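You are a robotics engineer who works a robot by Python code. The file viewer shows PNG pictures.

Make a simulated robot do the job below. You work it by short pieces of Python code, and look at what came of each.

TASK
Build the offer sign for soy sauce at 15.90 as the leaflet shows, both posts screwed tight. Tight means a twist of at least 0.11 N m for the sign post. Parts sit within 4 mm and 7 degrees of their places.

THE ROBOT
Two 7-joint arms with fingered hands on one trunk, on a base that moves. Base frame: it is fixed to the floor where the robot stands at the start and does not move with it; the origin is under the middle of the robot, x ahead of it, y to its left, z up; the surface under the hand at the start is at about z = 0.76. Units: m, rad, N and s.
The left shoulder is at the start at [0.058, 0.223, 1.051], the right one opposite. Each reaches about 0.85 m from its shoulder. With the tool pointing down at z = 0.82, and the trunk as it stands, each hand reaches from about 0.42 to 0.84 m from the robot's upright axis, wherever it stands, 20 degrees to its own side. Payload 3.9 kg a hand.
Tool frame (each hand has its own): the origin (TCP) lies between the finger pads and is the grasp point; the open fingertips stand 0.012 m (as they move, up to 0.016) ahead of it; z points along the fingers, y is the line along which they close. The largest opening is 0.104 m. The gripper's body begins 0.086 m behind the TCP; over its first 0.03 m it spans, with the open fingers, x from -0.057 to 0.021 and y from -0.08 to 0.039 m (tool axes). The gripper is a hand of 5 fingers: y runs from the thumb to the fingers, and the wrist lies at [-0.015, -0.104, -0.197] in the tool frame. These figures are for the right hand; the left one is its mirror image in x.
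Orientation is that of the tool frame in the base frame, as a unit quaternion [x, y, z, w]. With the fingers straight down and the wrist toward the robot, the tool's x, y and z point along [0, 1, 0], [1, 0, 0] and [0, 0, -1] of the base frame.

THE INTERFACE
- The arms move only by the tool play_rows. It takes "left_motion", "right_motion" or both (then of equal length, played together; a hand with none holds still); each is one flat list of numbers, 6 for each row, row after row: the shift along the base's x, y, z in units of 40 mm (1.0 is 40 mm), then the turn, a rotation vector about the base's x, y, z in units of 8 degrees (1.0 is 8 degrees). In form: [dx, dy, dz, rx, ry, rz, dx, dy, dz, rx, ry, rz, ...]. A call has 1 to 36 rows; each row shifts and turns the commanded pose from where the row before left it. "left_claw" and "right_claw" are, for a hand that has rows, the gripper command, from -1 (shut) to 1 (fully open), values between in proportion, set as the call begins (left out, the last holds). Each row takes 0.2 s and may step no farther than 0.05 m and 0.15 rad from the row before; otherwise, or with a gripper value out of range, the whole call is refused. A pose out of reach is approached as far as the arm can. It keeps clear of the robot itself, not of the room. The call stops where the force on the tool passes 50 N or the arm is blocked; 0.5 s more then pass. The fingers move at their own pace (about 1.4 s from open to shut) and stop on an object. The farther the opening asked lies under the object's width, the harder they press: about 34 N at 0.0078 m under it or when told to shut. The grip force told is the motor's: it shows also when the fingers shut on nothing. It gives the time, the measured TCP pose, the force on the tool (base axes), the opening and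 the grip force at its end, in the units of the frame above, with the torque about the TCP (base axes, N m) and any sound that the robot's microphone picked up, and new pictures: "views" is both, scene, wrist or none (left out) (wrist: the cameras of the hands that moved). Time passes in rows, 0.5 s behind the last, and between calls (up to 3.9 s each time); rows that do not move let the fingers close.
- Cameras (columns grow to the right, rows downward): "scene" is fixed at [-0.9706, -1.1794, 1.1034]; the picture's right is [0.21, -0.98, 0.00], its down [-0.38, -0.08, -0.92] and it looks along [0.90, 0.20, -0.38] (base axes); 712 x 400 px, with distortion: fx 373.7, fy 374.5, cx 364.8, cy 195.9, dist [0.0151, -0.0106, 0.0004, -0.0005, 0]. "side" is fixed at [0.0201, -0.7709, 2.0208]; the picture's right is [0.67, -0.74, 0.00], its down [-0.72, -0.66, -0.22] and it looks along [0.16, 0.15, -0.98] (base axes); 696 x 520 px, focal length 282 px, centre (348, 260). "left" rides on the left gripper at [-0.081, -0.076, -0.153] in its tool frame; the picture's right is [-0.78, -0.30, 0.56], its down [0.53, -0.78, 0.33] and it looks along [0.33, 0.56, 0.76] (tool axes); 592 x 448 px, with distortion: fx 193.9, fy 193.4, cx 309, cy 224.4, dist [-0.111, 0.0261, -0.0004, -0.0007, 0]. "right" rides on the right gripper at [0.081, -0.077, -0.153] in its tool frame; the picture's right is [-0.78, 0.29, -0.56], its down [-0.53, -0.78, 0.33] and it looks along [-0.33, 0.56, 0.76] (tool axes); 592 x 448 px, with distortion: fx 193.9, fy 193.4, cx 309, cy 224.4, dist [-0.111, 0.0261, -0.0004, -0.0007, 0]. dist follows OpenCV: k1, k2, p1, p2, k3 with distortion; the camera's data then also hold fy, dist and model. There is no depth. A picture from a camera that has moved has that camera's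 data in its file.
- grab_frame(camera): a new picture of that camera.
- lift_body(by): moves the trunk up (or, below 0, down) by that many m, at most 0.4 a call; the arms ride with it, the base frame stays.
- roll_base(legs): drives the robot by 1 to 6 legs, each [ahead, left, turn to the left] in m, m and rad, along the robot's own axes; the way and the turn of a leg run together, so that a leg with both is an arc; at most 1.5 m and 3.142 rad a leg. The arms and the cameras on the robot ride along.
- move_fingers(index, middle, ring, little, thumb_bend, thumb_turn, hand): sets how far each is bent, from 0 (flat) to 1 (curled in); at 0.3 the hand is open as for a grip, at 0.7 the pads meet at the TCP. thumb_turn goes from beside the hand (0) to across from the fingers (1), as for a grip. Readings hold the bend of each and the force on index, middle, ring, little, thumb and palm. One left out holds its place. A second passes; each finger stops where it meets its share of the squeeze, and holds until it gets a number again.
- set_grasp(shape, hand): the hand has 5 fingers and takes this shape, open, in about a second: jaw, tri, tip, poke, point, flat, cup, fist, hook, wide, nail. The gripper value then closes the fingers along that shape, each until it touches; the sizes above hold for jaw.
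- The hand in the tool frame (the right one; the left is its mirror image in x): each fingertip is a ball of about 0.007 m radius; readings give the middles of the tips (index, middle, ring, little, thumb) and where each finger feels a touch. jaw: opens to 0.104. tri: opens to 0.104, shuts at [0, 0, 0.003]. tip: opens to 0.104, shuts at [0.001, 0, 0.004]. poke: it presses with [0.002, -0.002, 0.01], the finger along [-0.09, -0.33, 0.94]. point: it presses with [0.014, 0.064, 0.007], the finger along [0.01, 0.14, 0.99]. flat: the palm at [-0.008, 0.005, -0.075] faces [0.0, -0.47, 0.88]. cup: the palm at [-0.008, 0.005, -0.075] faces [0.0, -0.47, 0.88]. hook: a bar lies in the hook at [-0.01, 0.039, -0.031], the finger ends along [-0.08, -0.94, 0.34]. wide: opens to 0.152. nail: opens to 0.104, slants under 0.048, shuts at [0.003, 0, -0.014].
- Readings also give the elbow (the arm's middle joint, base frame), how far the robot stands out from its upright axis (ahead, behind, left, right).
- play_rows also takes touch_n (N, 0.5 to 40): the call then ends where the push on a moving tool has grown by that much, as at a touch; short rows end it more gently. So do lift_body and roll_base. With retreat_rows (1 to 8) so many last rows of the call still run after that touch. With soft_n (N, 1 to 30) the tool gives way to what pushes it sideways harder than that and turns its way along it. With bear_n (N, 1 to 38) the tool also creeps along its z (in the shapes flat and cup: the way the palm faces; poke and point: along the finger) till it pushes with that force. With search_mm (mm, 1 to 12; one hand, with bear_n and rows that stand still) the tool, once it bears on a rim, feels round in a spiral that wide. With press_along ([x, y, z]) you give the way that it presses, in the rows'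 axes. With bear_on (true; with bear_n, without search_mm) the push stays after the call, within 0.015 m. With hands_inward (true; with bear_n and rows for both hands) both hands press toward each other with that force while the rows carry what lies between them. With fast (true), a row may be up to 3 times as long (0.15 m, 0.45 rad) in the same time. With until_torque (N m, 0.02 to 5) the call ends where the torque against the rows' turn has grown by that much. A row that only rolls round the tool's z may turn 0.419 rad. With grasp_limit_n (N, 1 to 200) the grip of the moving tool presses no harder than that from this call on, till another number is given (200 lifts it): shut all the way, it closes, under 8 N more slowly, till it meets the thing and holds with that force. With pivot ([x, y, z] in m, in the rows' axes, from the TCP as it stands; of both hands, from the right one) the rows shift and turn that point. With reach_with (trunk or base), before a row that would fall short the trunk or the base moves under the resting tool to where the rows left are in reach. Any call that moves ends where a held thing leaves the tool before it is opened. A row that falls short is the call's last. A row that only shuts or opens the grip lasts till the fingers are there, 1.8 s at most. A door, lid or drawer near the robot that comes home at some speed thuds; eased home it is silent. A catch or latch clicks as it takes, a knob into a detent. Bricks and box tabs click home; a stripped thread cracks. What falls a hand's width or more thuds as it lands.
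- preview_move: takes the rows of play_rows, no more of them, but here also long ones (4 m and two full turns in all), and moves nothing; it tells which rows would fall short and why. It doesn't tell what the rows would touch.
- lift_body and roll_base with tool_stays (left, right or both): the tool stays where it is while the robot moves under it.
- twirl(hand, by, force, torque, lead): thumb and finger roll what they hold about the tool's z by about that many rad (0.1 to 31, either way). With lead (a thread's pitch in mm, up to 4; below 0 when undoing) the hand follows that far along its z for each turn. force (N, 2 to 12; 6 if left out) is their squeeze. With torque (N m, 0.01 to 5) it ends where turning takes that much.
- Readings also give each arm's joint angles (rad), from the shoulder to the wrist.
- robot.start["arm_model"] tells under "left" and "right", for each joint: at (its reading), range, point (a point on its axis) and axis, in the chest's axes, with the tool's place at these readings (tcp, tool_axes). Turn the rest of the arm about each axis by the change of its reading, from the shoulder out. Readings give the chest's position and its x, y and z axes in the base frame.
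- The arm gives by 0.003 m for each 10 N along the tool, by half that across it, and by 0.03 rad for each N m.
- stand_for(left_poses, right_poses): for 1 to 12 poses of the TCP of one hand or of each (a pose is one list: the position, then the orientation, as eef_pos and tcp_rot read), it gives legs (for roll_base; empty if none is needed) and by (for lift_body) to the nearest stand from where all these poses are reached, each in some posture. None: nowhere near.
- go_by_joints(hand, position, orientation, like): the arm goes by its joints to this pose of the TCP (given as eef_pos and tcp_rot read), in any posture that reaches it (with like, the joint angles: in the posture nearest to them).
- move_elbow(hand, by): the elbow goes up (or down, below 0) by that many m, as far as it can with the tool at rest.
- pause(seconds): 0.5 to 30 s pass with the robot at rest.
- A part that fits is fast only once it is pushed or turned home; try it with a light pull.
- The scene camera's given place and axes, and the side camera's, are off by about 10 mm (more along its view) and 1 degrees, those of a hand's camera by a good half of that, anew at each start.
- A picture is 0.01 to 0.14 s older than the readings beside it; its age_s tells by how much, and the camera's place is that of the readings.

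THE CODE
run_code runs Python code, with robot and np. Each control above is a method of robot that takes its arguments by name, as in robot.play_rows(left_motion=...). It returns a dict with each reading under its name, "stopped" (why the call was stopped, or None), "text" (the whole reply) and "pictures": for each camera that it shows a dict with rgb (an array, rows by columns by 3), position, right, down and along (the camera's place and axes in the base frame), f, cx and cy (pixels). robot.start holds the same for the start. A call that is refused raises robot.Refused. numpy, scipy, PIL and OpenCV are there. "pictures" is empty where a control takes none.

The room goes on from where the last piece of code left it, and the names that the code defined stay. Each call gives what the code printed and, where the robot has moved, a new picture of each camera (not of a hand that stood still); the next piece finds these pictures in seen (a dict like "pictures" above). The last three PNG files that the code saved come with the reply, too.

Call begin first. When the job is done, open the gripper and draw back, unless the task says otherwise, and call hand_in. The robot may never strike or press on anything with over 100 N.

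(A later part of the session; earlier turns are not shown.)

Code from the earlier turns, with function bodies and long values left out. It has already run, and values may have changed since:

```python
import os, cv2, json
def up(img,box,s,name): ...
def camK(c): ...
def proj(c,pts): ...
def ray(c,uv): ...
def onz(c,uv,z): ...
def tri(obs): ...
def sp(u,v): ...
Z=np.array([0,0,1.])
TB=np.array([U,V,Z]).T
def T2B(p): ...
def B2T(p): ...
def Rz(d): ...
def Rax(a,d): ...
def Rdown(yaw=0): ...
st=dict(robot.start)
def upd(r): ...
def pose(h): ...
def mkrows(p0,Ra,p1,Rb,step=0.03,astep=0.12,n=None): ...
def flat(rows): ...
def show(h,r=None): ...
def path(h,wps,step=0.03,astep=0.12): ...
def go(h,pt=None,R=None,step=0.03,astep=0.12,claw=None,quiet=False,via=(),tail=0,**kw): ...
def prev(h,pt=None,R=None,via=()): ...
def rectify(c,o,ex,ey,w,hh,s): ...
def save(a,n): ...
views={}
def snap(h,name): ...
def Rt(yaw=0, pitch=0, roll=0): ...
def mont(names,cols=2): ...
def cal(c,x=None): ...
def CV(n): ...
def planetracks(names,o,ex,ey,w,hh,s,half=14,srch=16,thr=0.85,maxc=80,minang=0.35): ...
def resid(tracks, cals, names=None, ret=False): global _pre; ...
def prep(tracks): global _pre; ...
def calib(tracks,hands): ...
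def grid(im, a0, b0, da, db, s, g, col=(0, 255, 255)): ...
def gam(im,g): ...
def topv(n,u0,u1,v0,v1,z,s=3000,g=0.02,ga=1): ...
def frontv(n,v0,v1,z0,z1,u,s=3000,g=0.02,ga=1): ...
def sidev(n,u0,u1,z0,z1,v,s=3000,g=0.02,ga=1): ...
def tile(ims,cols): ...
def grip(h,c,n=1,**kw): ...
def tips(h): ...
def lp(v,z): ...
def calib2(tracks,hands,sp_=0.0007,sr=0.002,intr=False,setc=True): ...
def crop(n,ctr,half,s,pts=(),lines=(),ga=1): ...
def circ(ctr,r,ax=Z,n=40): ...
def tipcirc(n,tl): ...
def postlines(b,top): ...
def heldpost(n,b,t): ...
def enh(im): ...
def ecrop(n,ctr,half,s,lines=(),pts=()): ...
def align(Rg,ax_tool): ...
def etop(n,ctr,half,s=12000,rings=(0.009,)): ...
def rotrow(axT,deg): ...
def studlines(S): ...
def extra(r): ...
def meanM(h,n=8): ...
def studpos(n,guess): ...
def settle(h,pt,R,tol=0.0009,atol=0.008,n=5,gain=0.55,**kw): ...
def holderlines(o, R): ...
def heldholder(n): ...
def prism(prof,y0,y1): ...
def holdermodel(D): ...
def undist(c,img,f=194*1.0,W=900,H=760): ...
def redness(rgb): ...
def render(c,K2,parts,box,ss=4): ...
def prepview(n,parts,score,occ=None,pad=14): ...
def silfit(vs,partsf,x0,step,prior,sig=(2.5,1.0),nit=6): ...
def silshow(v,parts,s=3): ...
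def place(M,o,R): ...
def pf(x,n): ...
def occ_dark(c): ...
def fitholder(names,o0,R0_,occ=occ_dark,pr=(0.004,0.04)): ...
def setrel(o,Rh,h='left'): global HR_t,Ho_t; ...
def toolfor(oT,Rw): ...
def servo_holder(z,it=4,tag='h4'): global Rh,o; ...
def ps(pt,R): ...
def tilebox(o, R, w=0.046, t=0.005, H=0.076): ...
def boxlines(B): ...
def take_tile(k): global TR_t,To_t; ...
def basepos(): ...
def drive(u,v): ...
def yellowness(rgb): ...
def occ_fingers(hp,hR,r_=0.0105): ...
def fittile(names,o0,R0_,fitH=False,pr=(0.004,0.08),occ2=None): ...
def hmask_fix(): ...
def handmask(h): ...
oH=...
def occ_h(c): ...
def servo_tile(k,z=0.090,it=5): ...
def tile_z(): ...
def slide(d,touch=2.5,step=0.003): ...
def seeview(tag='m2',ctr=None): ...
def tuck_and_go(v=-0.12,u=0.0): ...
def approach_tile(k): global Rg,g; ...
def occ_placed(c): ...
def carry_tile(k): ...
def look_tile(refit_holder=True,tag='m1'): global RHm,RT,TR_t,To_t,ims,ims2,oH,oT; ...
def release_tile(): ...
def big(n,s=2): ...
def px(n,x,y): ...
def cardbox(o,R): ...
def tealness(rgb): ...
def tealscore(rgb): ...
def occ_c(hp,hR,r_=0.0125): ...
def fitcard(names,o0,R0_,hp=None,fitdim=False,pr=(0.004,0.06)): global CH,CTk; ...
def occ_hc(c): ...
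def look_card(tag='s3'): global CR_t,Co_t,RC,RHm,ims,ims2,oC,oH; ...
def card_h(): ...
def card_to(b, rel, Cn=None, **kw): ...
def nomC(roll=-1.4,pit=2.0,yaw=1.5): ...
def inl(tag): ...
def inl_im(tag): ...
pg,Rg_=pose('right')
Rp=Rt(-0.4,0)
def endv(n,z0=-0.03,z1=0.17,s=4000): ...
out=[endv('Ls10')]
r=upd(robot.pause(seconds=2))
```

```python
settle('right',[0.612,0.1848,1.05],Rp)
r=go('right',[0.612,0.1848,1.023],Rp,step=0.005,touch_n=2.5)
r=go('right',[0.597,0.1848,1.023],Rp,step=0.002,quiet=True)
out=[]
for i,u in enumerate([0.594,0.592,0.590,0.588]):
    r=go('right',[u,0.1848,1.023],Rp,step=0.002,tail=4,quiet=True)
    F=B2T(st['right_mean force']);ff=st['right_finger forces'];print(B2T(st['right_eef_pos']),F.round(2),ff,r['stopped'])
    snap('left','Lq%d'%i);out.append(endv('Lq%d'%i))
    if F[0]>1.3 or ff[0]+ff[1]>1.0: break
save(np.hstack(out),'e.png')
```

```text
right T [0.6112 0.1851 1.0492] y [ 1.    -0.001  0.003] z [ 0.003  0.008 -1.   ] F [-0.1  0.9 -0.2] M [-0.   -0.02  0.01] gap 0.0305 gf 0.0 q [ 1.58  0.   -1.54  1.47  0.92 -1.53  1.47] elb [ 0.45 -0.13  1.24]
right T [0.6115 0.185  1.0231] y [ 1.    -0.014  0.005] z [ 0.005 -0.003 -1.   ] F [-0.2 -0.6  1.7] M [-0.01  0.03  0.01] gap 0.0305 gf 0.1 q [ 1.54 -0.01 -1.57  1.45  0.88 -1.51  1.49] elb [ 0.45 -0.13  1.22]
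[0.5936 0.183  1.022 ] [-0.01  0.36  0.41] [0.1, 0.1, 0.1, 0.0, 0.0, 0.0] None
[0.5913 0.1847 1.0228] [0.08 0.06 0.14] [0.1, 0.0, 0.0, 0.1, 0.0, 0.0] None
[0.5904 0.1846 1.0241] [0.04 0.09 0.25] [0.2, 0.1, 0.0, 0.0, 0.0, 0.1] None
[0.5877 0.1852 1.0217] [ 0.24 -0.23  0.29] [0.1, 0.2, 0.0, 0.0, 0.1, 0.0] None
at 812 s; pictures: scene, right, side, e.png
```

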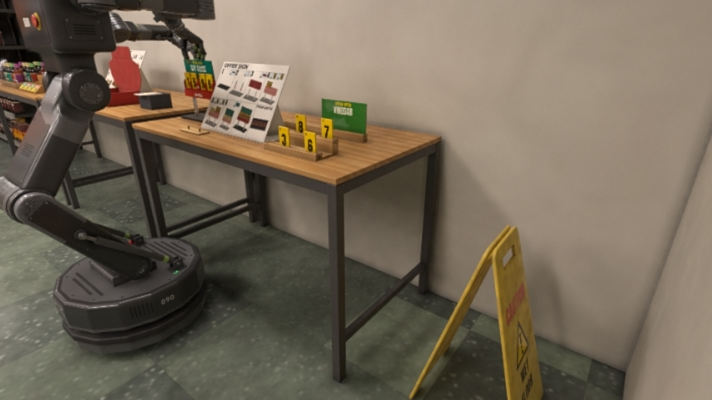

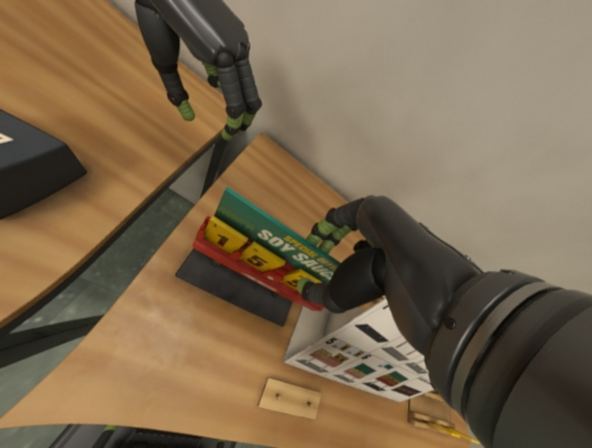

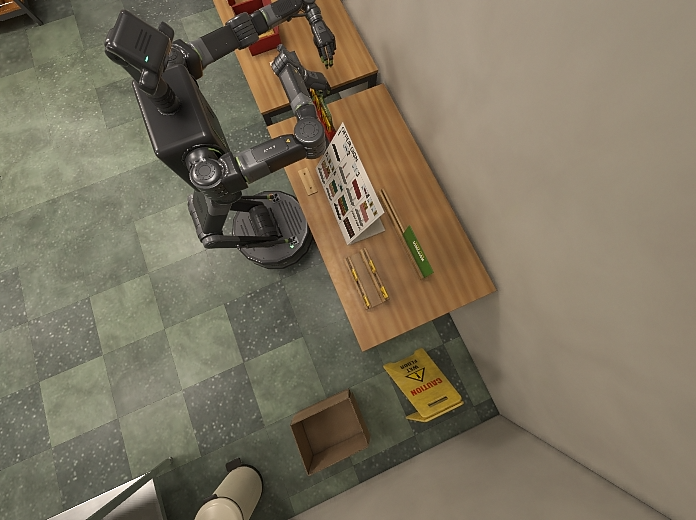

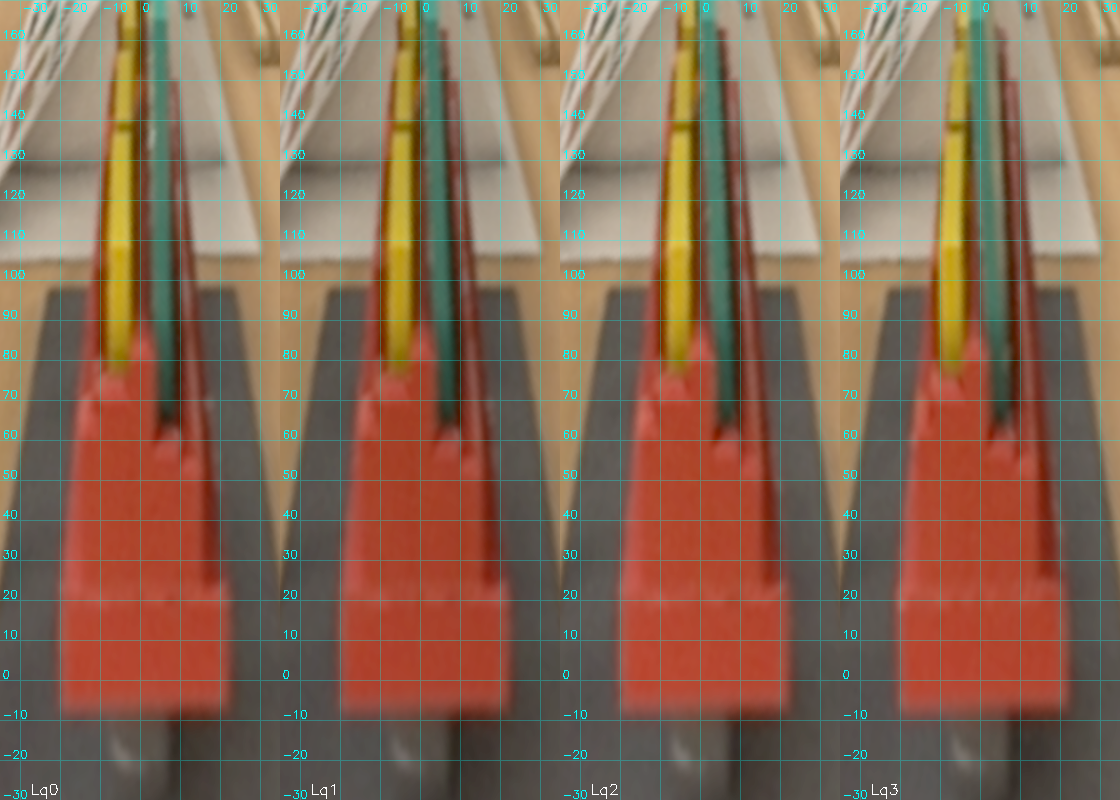

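```python
r=go('right',[0.594,0.1848,1.023],Rp,step=0.0007,tail=4);snap('left','Lq4')
r=go('right',[0.602,0.1848,1.023],Rp,step=0.001,tail=4);snap('left','Lq5')
r=go('right',[0.603,0.1848,1.085],Rp,step=0.01,tail=2)
r=upd(robot.pause(seconds=3))
snap('left','Lq6')
save(np.hstack([endv(n) for n in['Lp5','Lq3','Lq4','Lq5','Lq6']]),'f.png')
```

```text
right T [0.5935 0.1841 1.0226] y [ 1.    -0.008 -0.004] z [-0.004  0.005 -1.   ] F [1.1 0.6 0.2] M [ 0.    0.02 -0.02] gap 0.0308 gf 0.1 q [ 1.54  0.01 -1.57  1.52  0.88 -1.54  1.54] elb [ 0.45 -0.13  1.22]
right T [0.6029 0.1844 1.023 ] y [ 1.    -0.001 -0.001] z [-0.001 -0.002 -1.   ] F [0.2 0.5 0.7] M [-0.01  0.02 -0.01] gap 0.0308 gf 0.0 q [ 1.54  0.   -1.57  1.48  0.88 -1.52  1.5 ] elb [ 0.45 -0.13  1.22]
right T [0.602  0.1848 1.0843] y [ 1.    -0.01  -0.001] z [-0.001 -0.002 -1.   ] F [ 1.1 -0.2  0.4] M [0.01 0.   0.01] gap 0.0308 gf 0.0 q [ 1.64 -0.01 -1.5   1.48  0.98 -1.59  1.46] elb [ 0.45 -0.13  1.26]
at 823 s; pictures: scene, right, side, f.png
```

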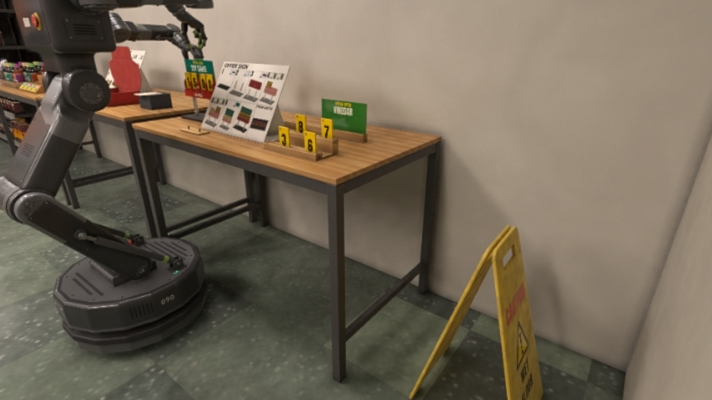

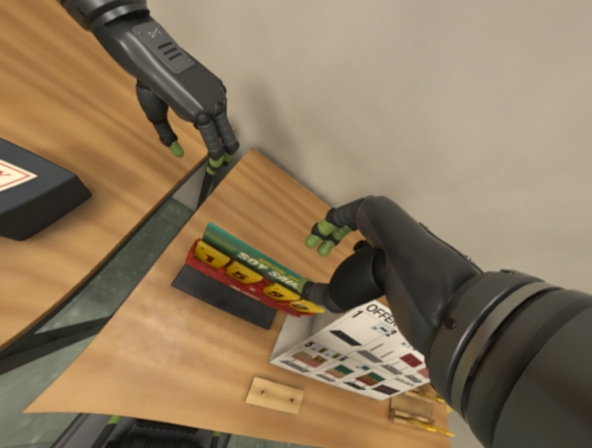

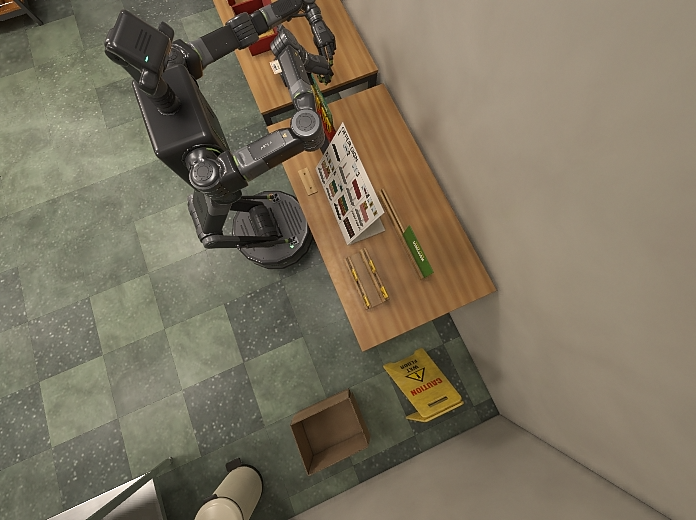

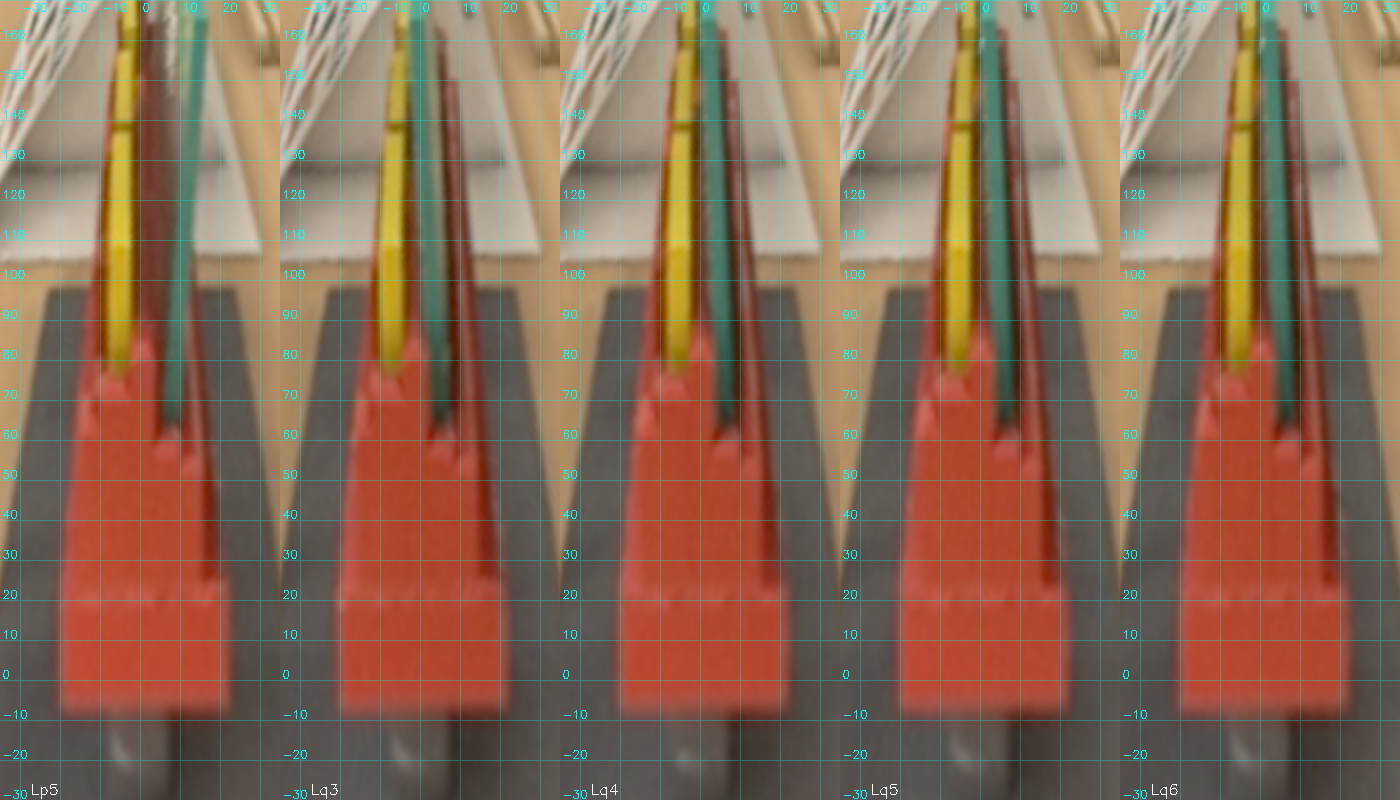

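```python
go('right',[0.52,-0.12,1.16],Rt(0,8),via=[([0.60,0.185,1.14],Rt(0,3)),([0.52,0.12,1.16],Rt(0,8))],claw=0.6)
go('left',[0.55,0.42,1.10],Rt(-45,15),via=[([0.69,0.40,1.07],Rt(-80,16))],claw=0.6)
drive(-0.08,0.07);show('left');show('right')
prev('left',[0.42,0.33,0.95],Rt(-40,42))
go('left',[0.42,0.33,0.95],Rt(-40,42));snap('left','Lz1');snap('right','Rz1');print(B2T(CV('Lz1')['position']))
save(frontv('Lz1',0.03,0.34,0.74,1.06,0.598,3000,0.02,0.8),'g.png')
```

```text
right T [ 0.5231 -0.1194  1.1617] y [0.99  0.008 0.142] z [ 0.142  0.006 -0.99 ] F [-0.2 -0.5  0.3] M [ 0.01  0.02 -0.02] gap 0.0821 gf 0.1 q [ 1.82  1.03 -1.42  2.33  1.15 -1.52  1.29] elb [ 0.3  -0.42  1.28]
left T [0.5497 0.4205 1.1001] y [ 0.681 -0.684  0.262] z [ 0.185 -0.185 -0.965] F [-0.6 -0.5  0.6] M [ 0.01  0.02 -0.02] gap 0.0841 gf 0.0 q [ 0.69  1.47 -0.54  1.86  1.98 -0.92 -0.56] elb [0.16 0.62 1.22]
base (array([-0.0847,  0.0748]), -0.429) None
left T [0.3565 0.418  1.1003] y [ 0.676 -0.688  0.262] z [ 0.186 -0.185 -0.965] F [-0.1  0.7 -0.4] M [-0.04 -0.01 -0.02] gap 0.0841 gf 0.0 q [ 0.69  1.47 -0.54  1.86  1.98 -0.92 -0.56] elb [-0.03  0.62  1.22]
right T [ 0.3259 -0.122   1.1626] y [ 0.99  -0.002  0.144] z [ 0.144  0.002 -0.99 ] F [0.5 1.  0.3] M [-0.    0.01  0.02] gap 0.0821 gf 0.0 q [ 1.82  1.02 -1.42  2.33  1.15 -1.52  1.29] elb [ 0.1  -0.42  1.28]
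every row is in reach
left fingertips at the last pose, as now bent (base frame): [[0.529, 0.089, 0.979], [0.545, 0.097, 0.979], [0.524, 0.177, 0.986], [0.531, 0.187, 0.99], [0.505, 0.159, 0.914]]
left T [0.4208 0.3295 0.9494] y [ 0.572 -0.478  0.666] z [ 0.51  -0.429 -0.746] F [-0.   0.5 -0.7] M [-0.01  0.01  0.02] gap 0.0841 gf 0.1 q [ 0.18  1.   -0.4   1.74  2.19 -0.36 -1.24] elb [-0.02  0.57  1.06]
[0.2517 0.3681 1.015 ]
at 833 s; pictures: scene, right, left, side, g.png
```

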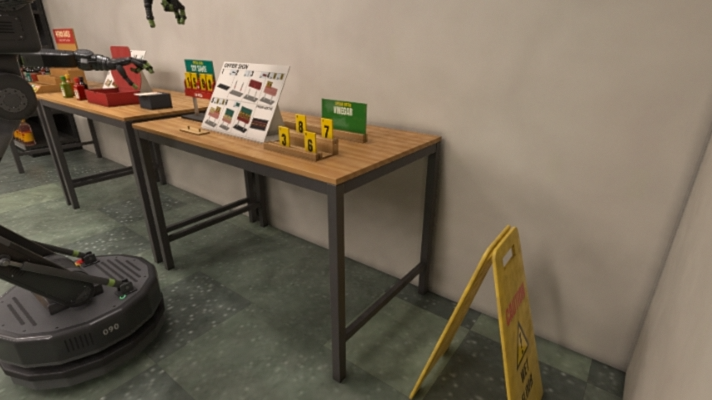

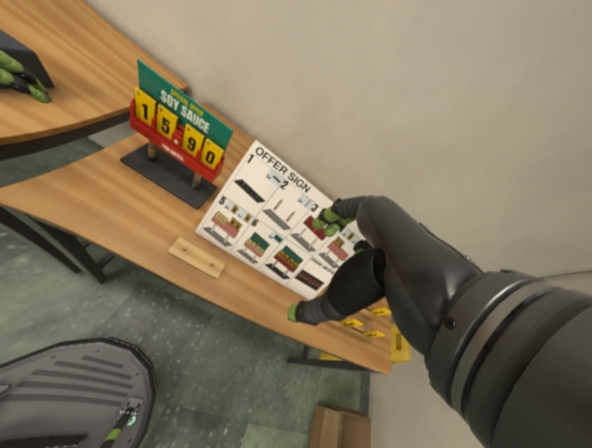

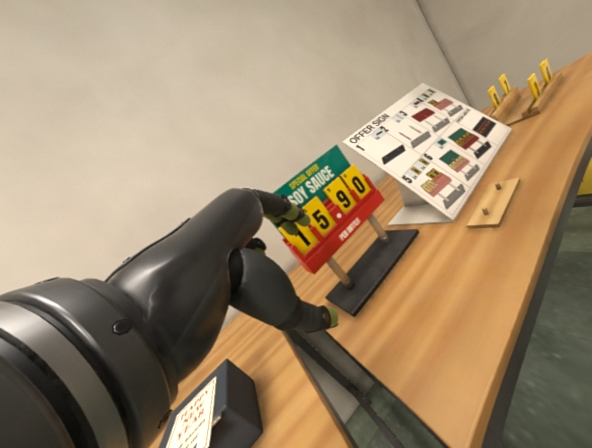

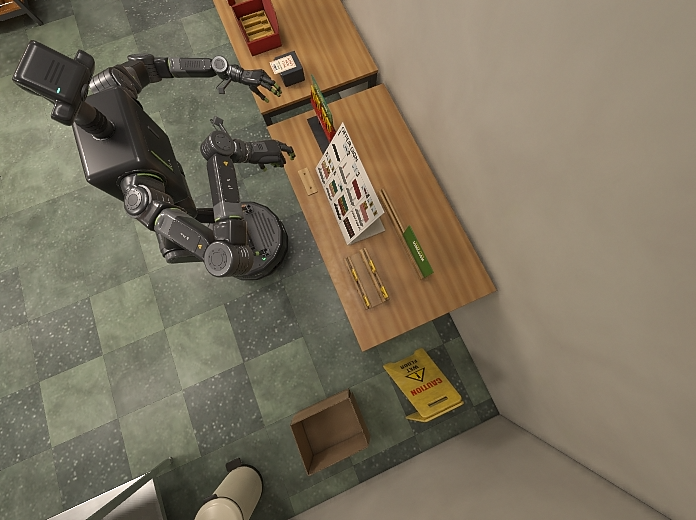

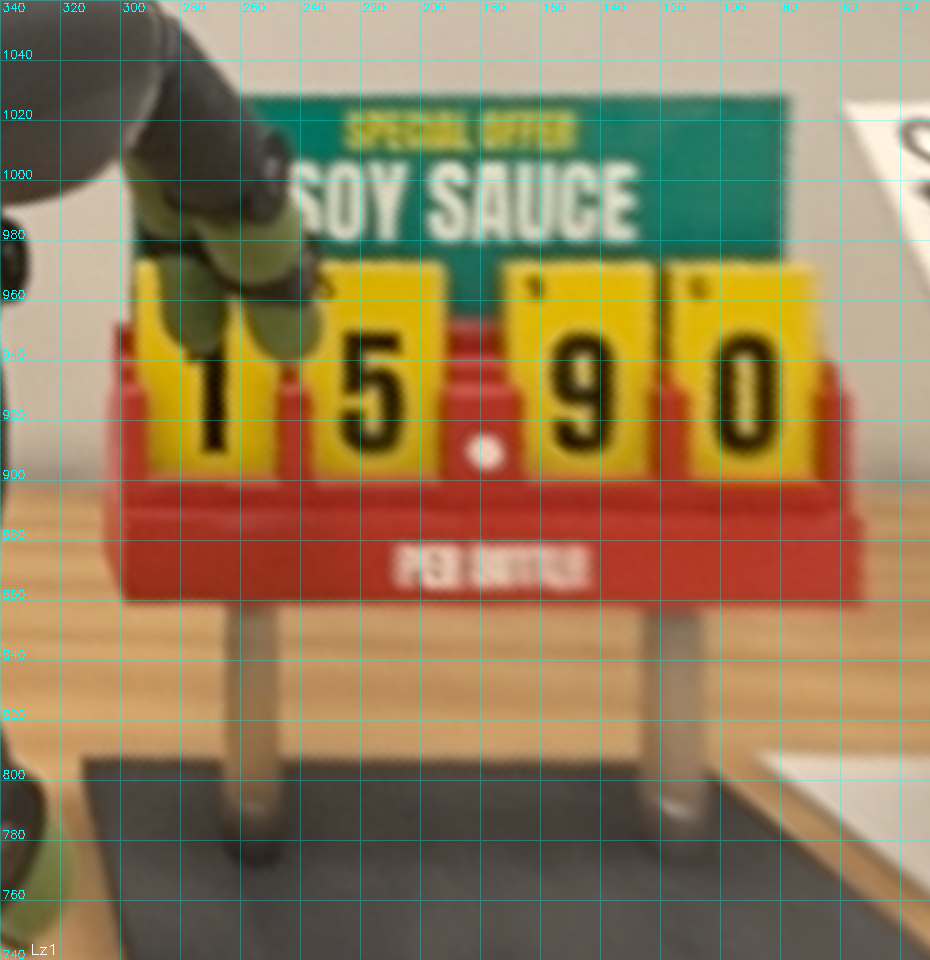

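```python
go('left',[0.31,0.45,1.02],Rt(-15,20),claw=1)
prev('right',[0.44,0.06,0.97],Rt(5,42))
go('right',[0.44,0.06,0.97],Rt(5,42));snap('right','Rz2');print(B2T(CV('Rz2')['position']))
save(frontv('Rz2',0.03,0.34,0.74,1.06,0.598,3000,0.02,0.8),'g.png')
go('right',[0.31,-0.22,1.04],Rt(0,12),claw=1)
r=upd(robot.pause(seconds=3))
s1=robot.grab_frame(camera='scene')['pictures']['scene']['rgb'];c1=robot.grab_frame(camera='side')['pictures']['side']['rgb']
s0=views['S1']['rgb'];c0=views['C1']['rgb']
if s0.shape!=s1.shape: s0,c0=c0,s0
z=lambda a,b,s:cv2.resize(a[b[1]:b[3],b[0]:b[2]],None,fx=s,fy=s,interpolation=cv2.INTER_CUBIC)
save(np.vstack([z(s0,(40,30,400,180),4),z(s1,(40,30,400,180),4)]),'h.png')
save(np.hstack([z(c0,(215,0,505,360),2.5),z(c1,(215,0,505,360),2.5)]),'i.png')
```

```text
left T [0.3087 0.451  1.0207] y [ 0.906 -0.243  0.346] z [ 0.334 -0.091 -0.938] F [0.1 0.1 0.2] M [0.04 0.02 0.  ] gap 0.0969 gf 0.0 q [-0.52  1.04  0.6   2.22  1.14 -0.85  0.08] elb [-0.13  0.58  1.09]
every row is in reach
right fingertips at the last pose, as now bent (base frame): [[0.467, -0.129, 0.999], [0.462, -0.147, 0.999], [0.379, -0.135, 1.006], [0.371, -0.144, 1.01], [0.394, -0.114, 0.934]]
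right T [0.4409 0.0609 0.9689] y [0.738 0.063 0.671] z [ 0.669  0.055 -0.741] F [-0.  -0.2 -0.4] M [ 0.03  0.01 -0.01] gap 0.0821 gf 0.0 q [ 1.26  0.39 -1.86  1.89 -0.26 -1.46  1.83] elb [ 0.22 -0.26  1.13]
[0.2661 0.1351 1.0342]
right T [ 0.3086 -0.2203  1.0432] y [0.979 0.006 0.204] z [ 0.204  0.008 -0.979] F [-0.7  0.4  0. ] M [ 0.03 -0.01 -0.03] gap 0.0972 gf 0.1 q [ 1.66  1.46 -1.75  2.44  0.72 -1.07  1.21] elb [-0.02 -0.48  1.24]
at 847 s; pictures: scene, right, left, side, g.png, h.png, i.png
```

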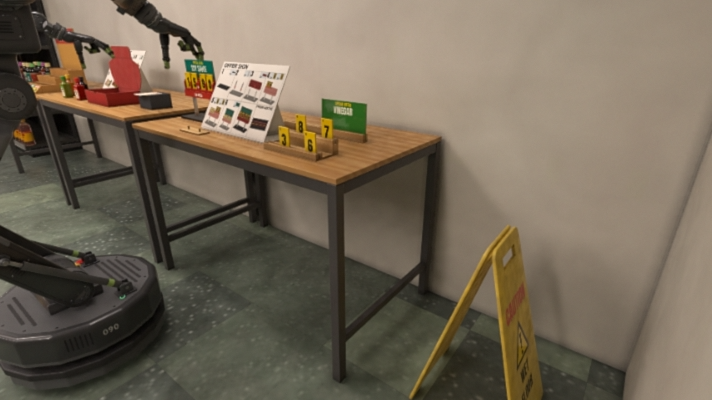

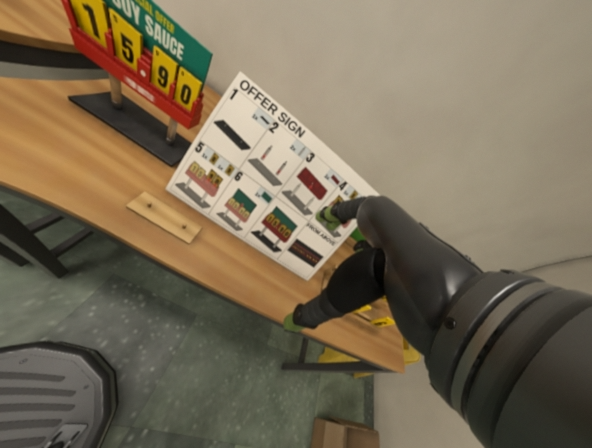

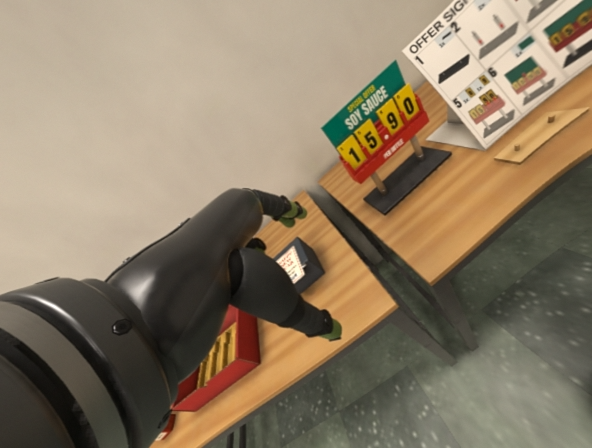

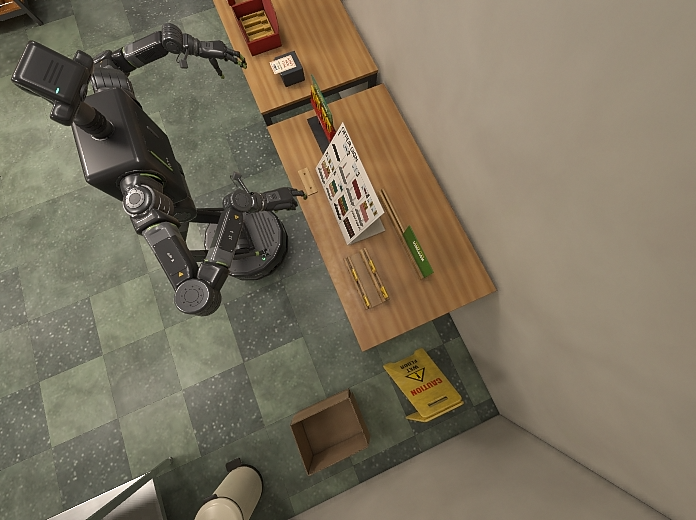

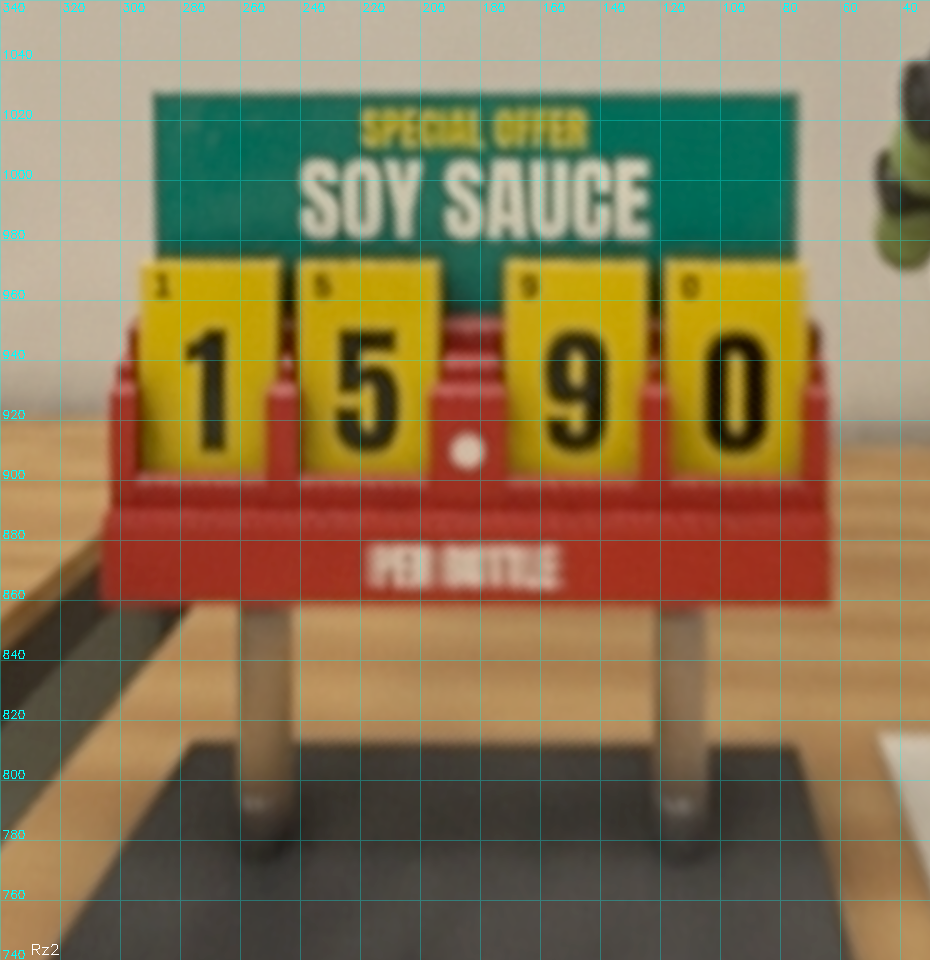

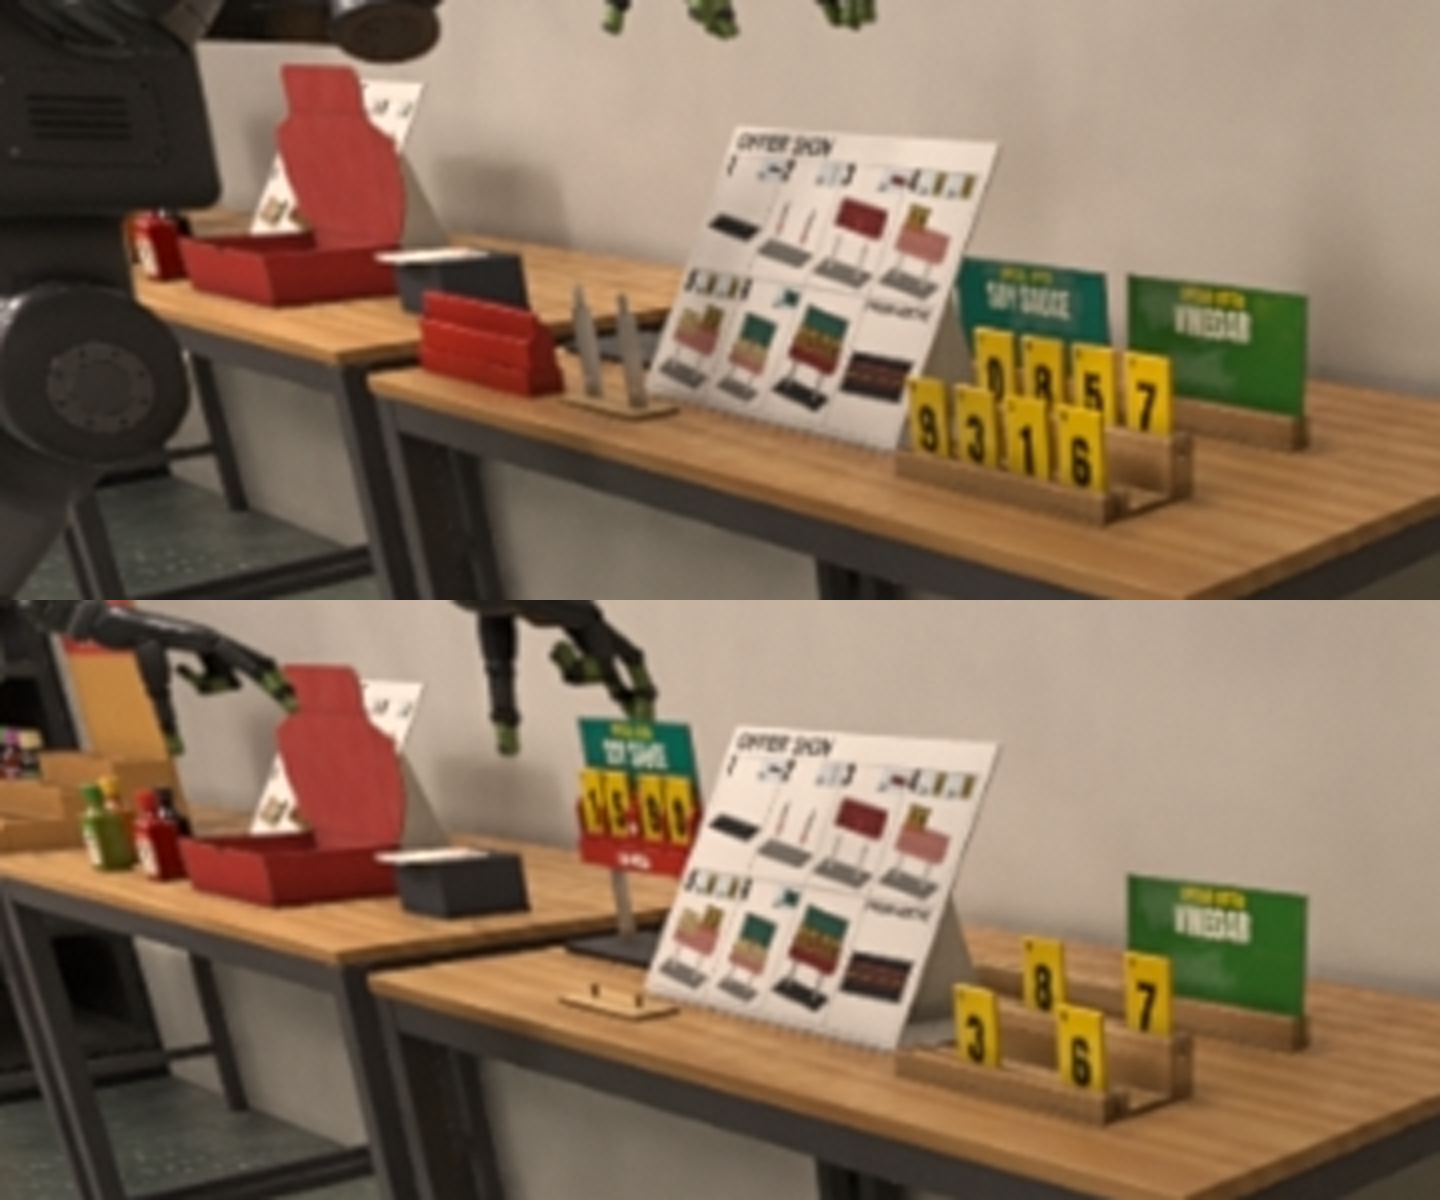

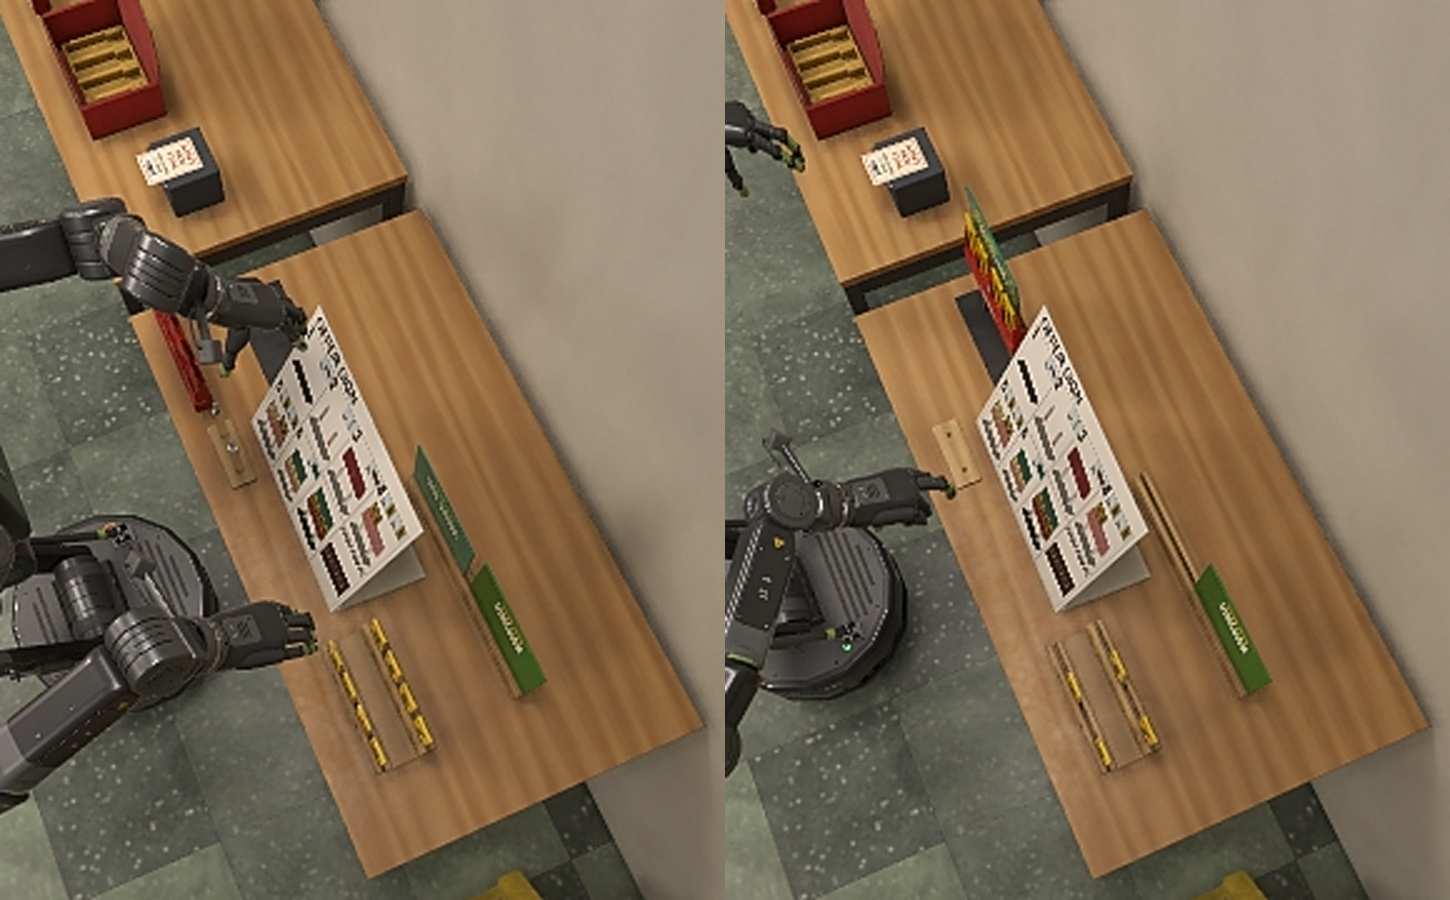

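Request:
hand_in()

```text
Handed in.
```

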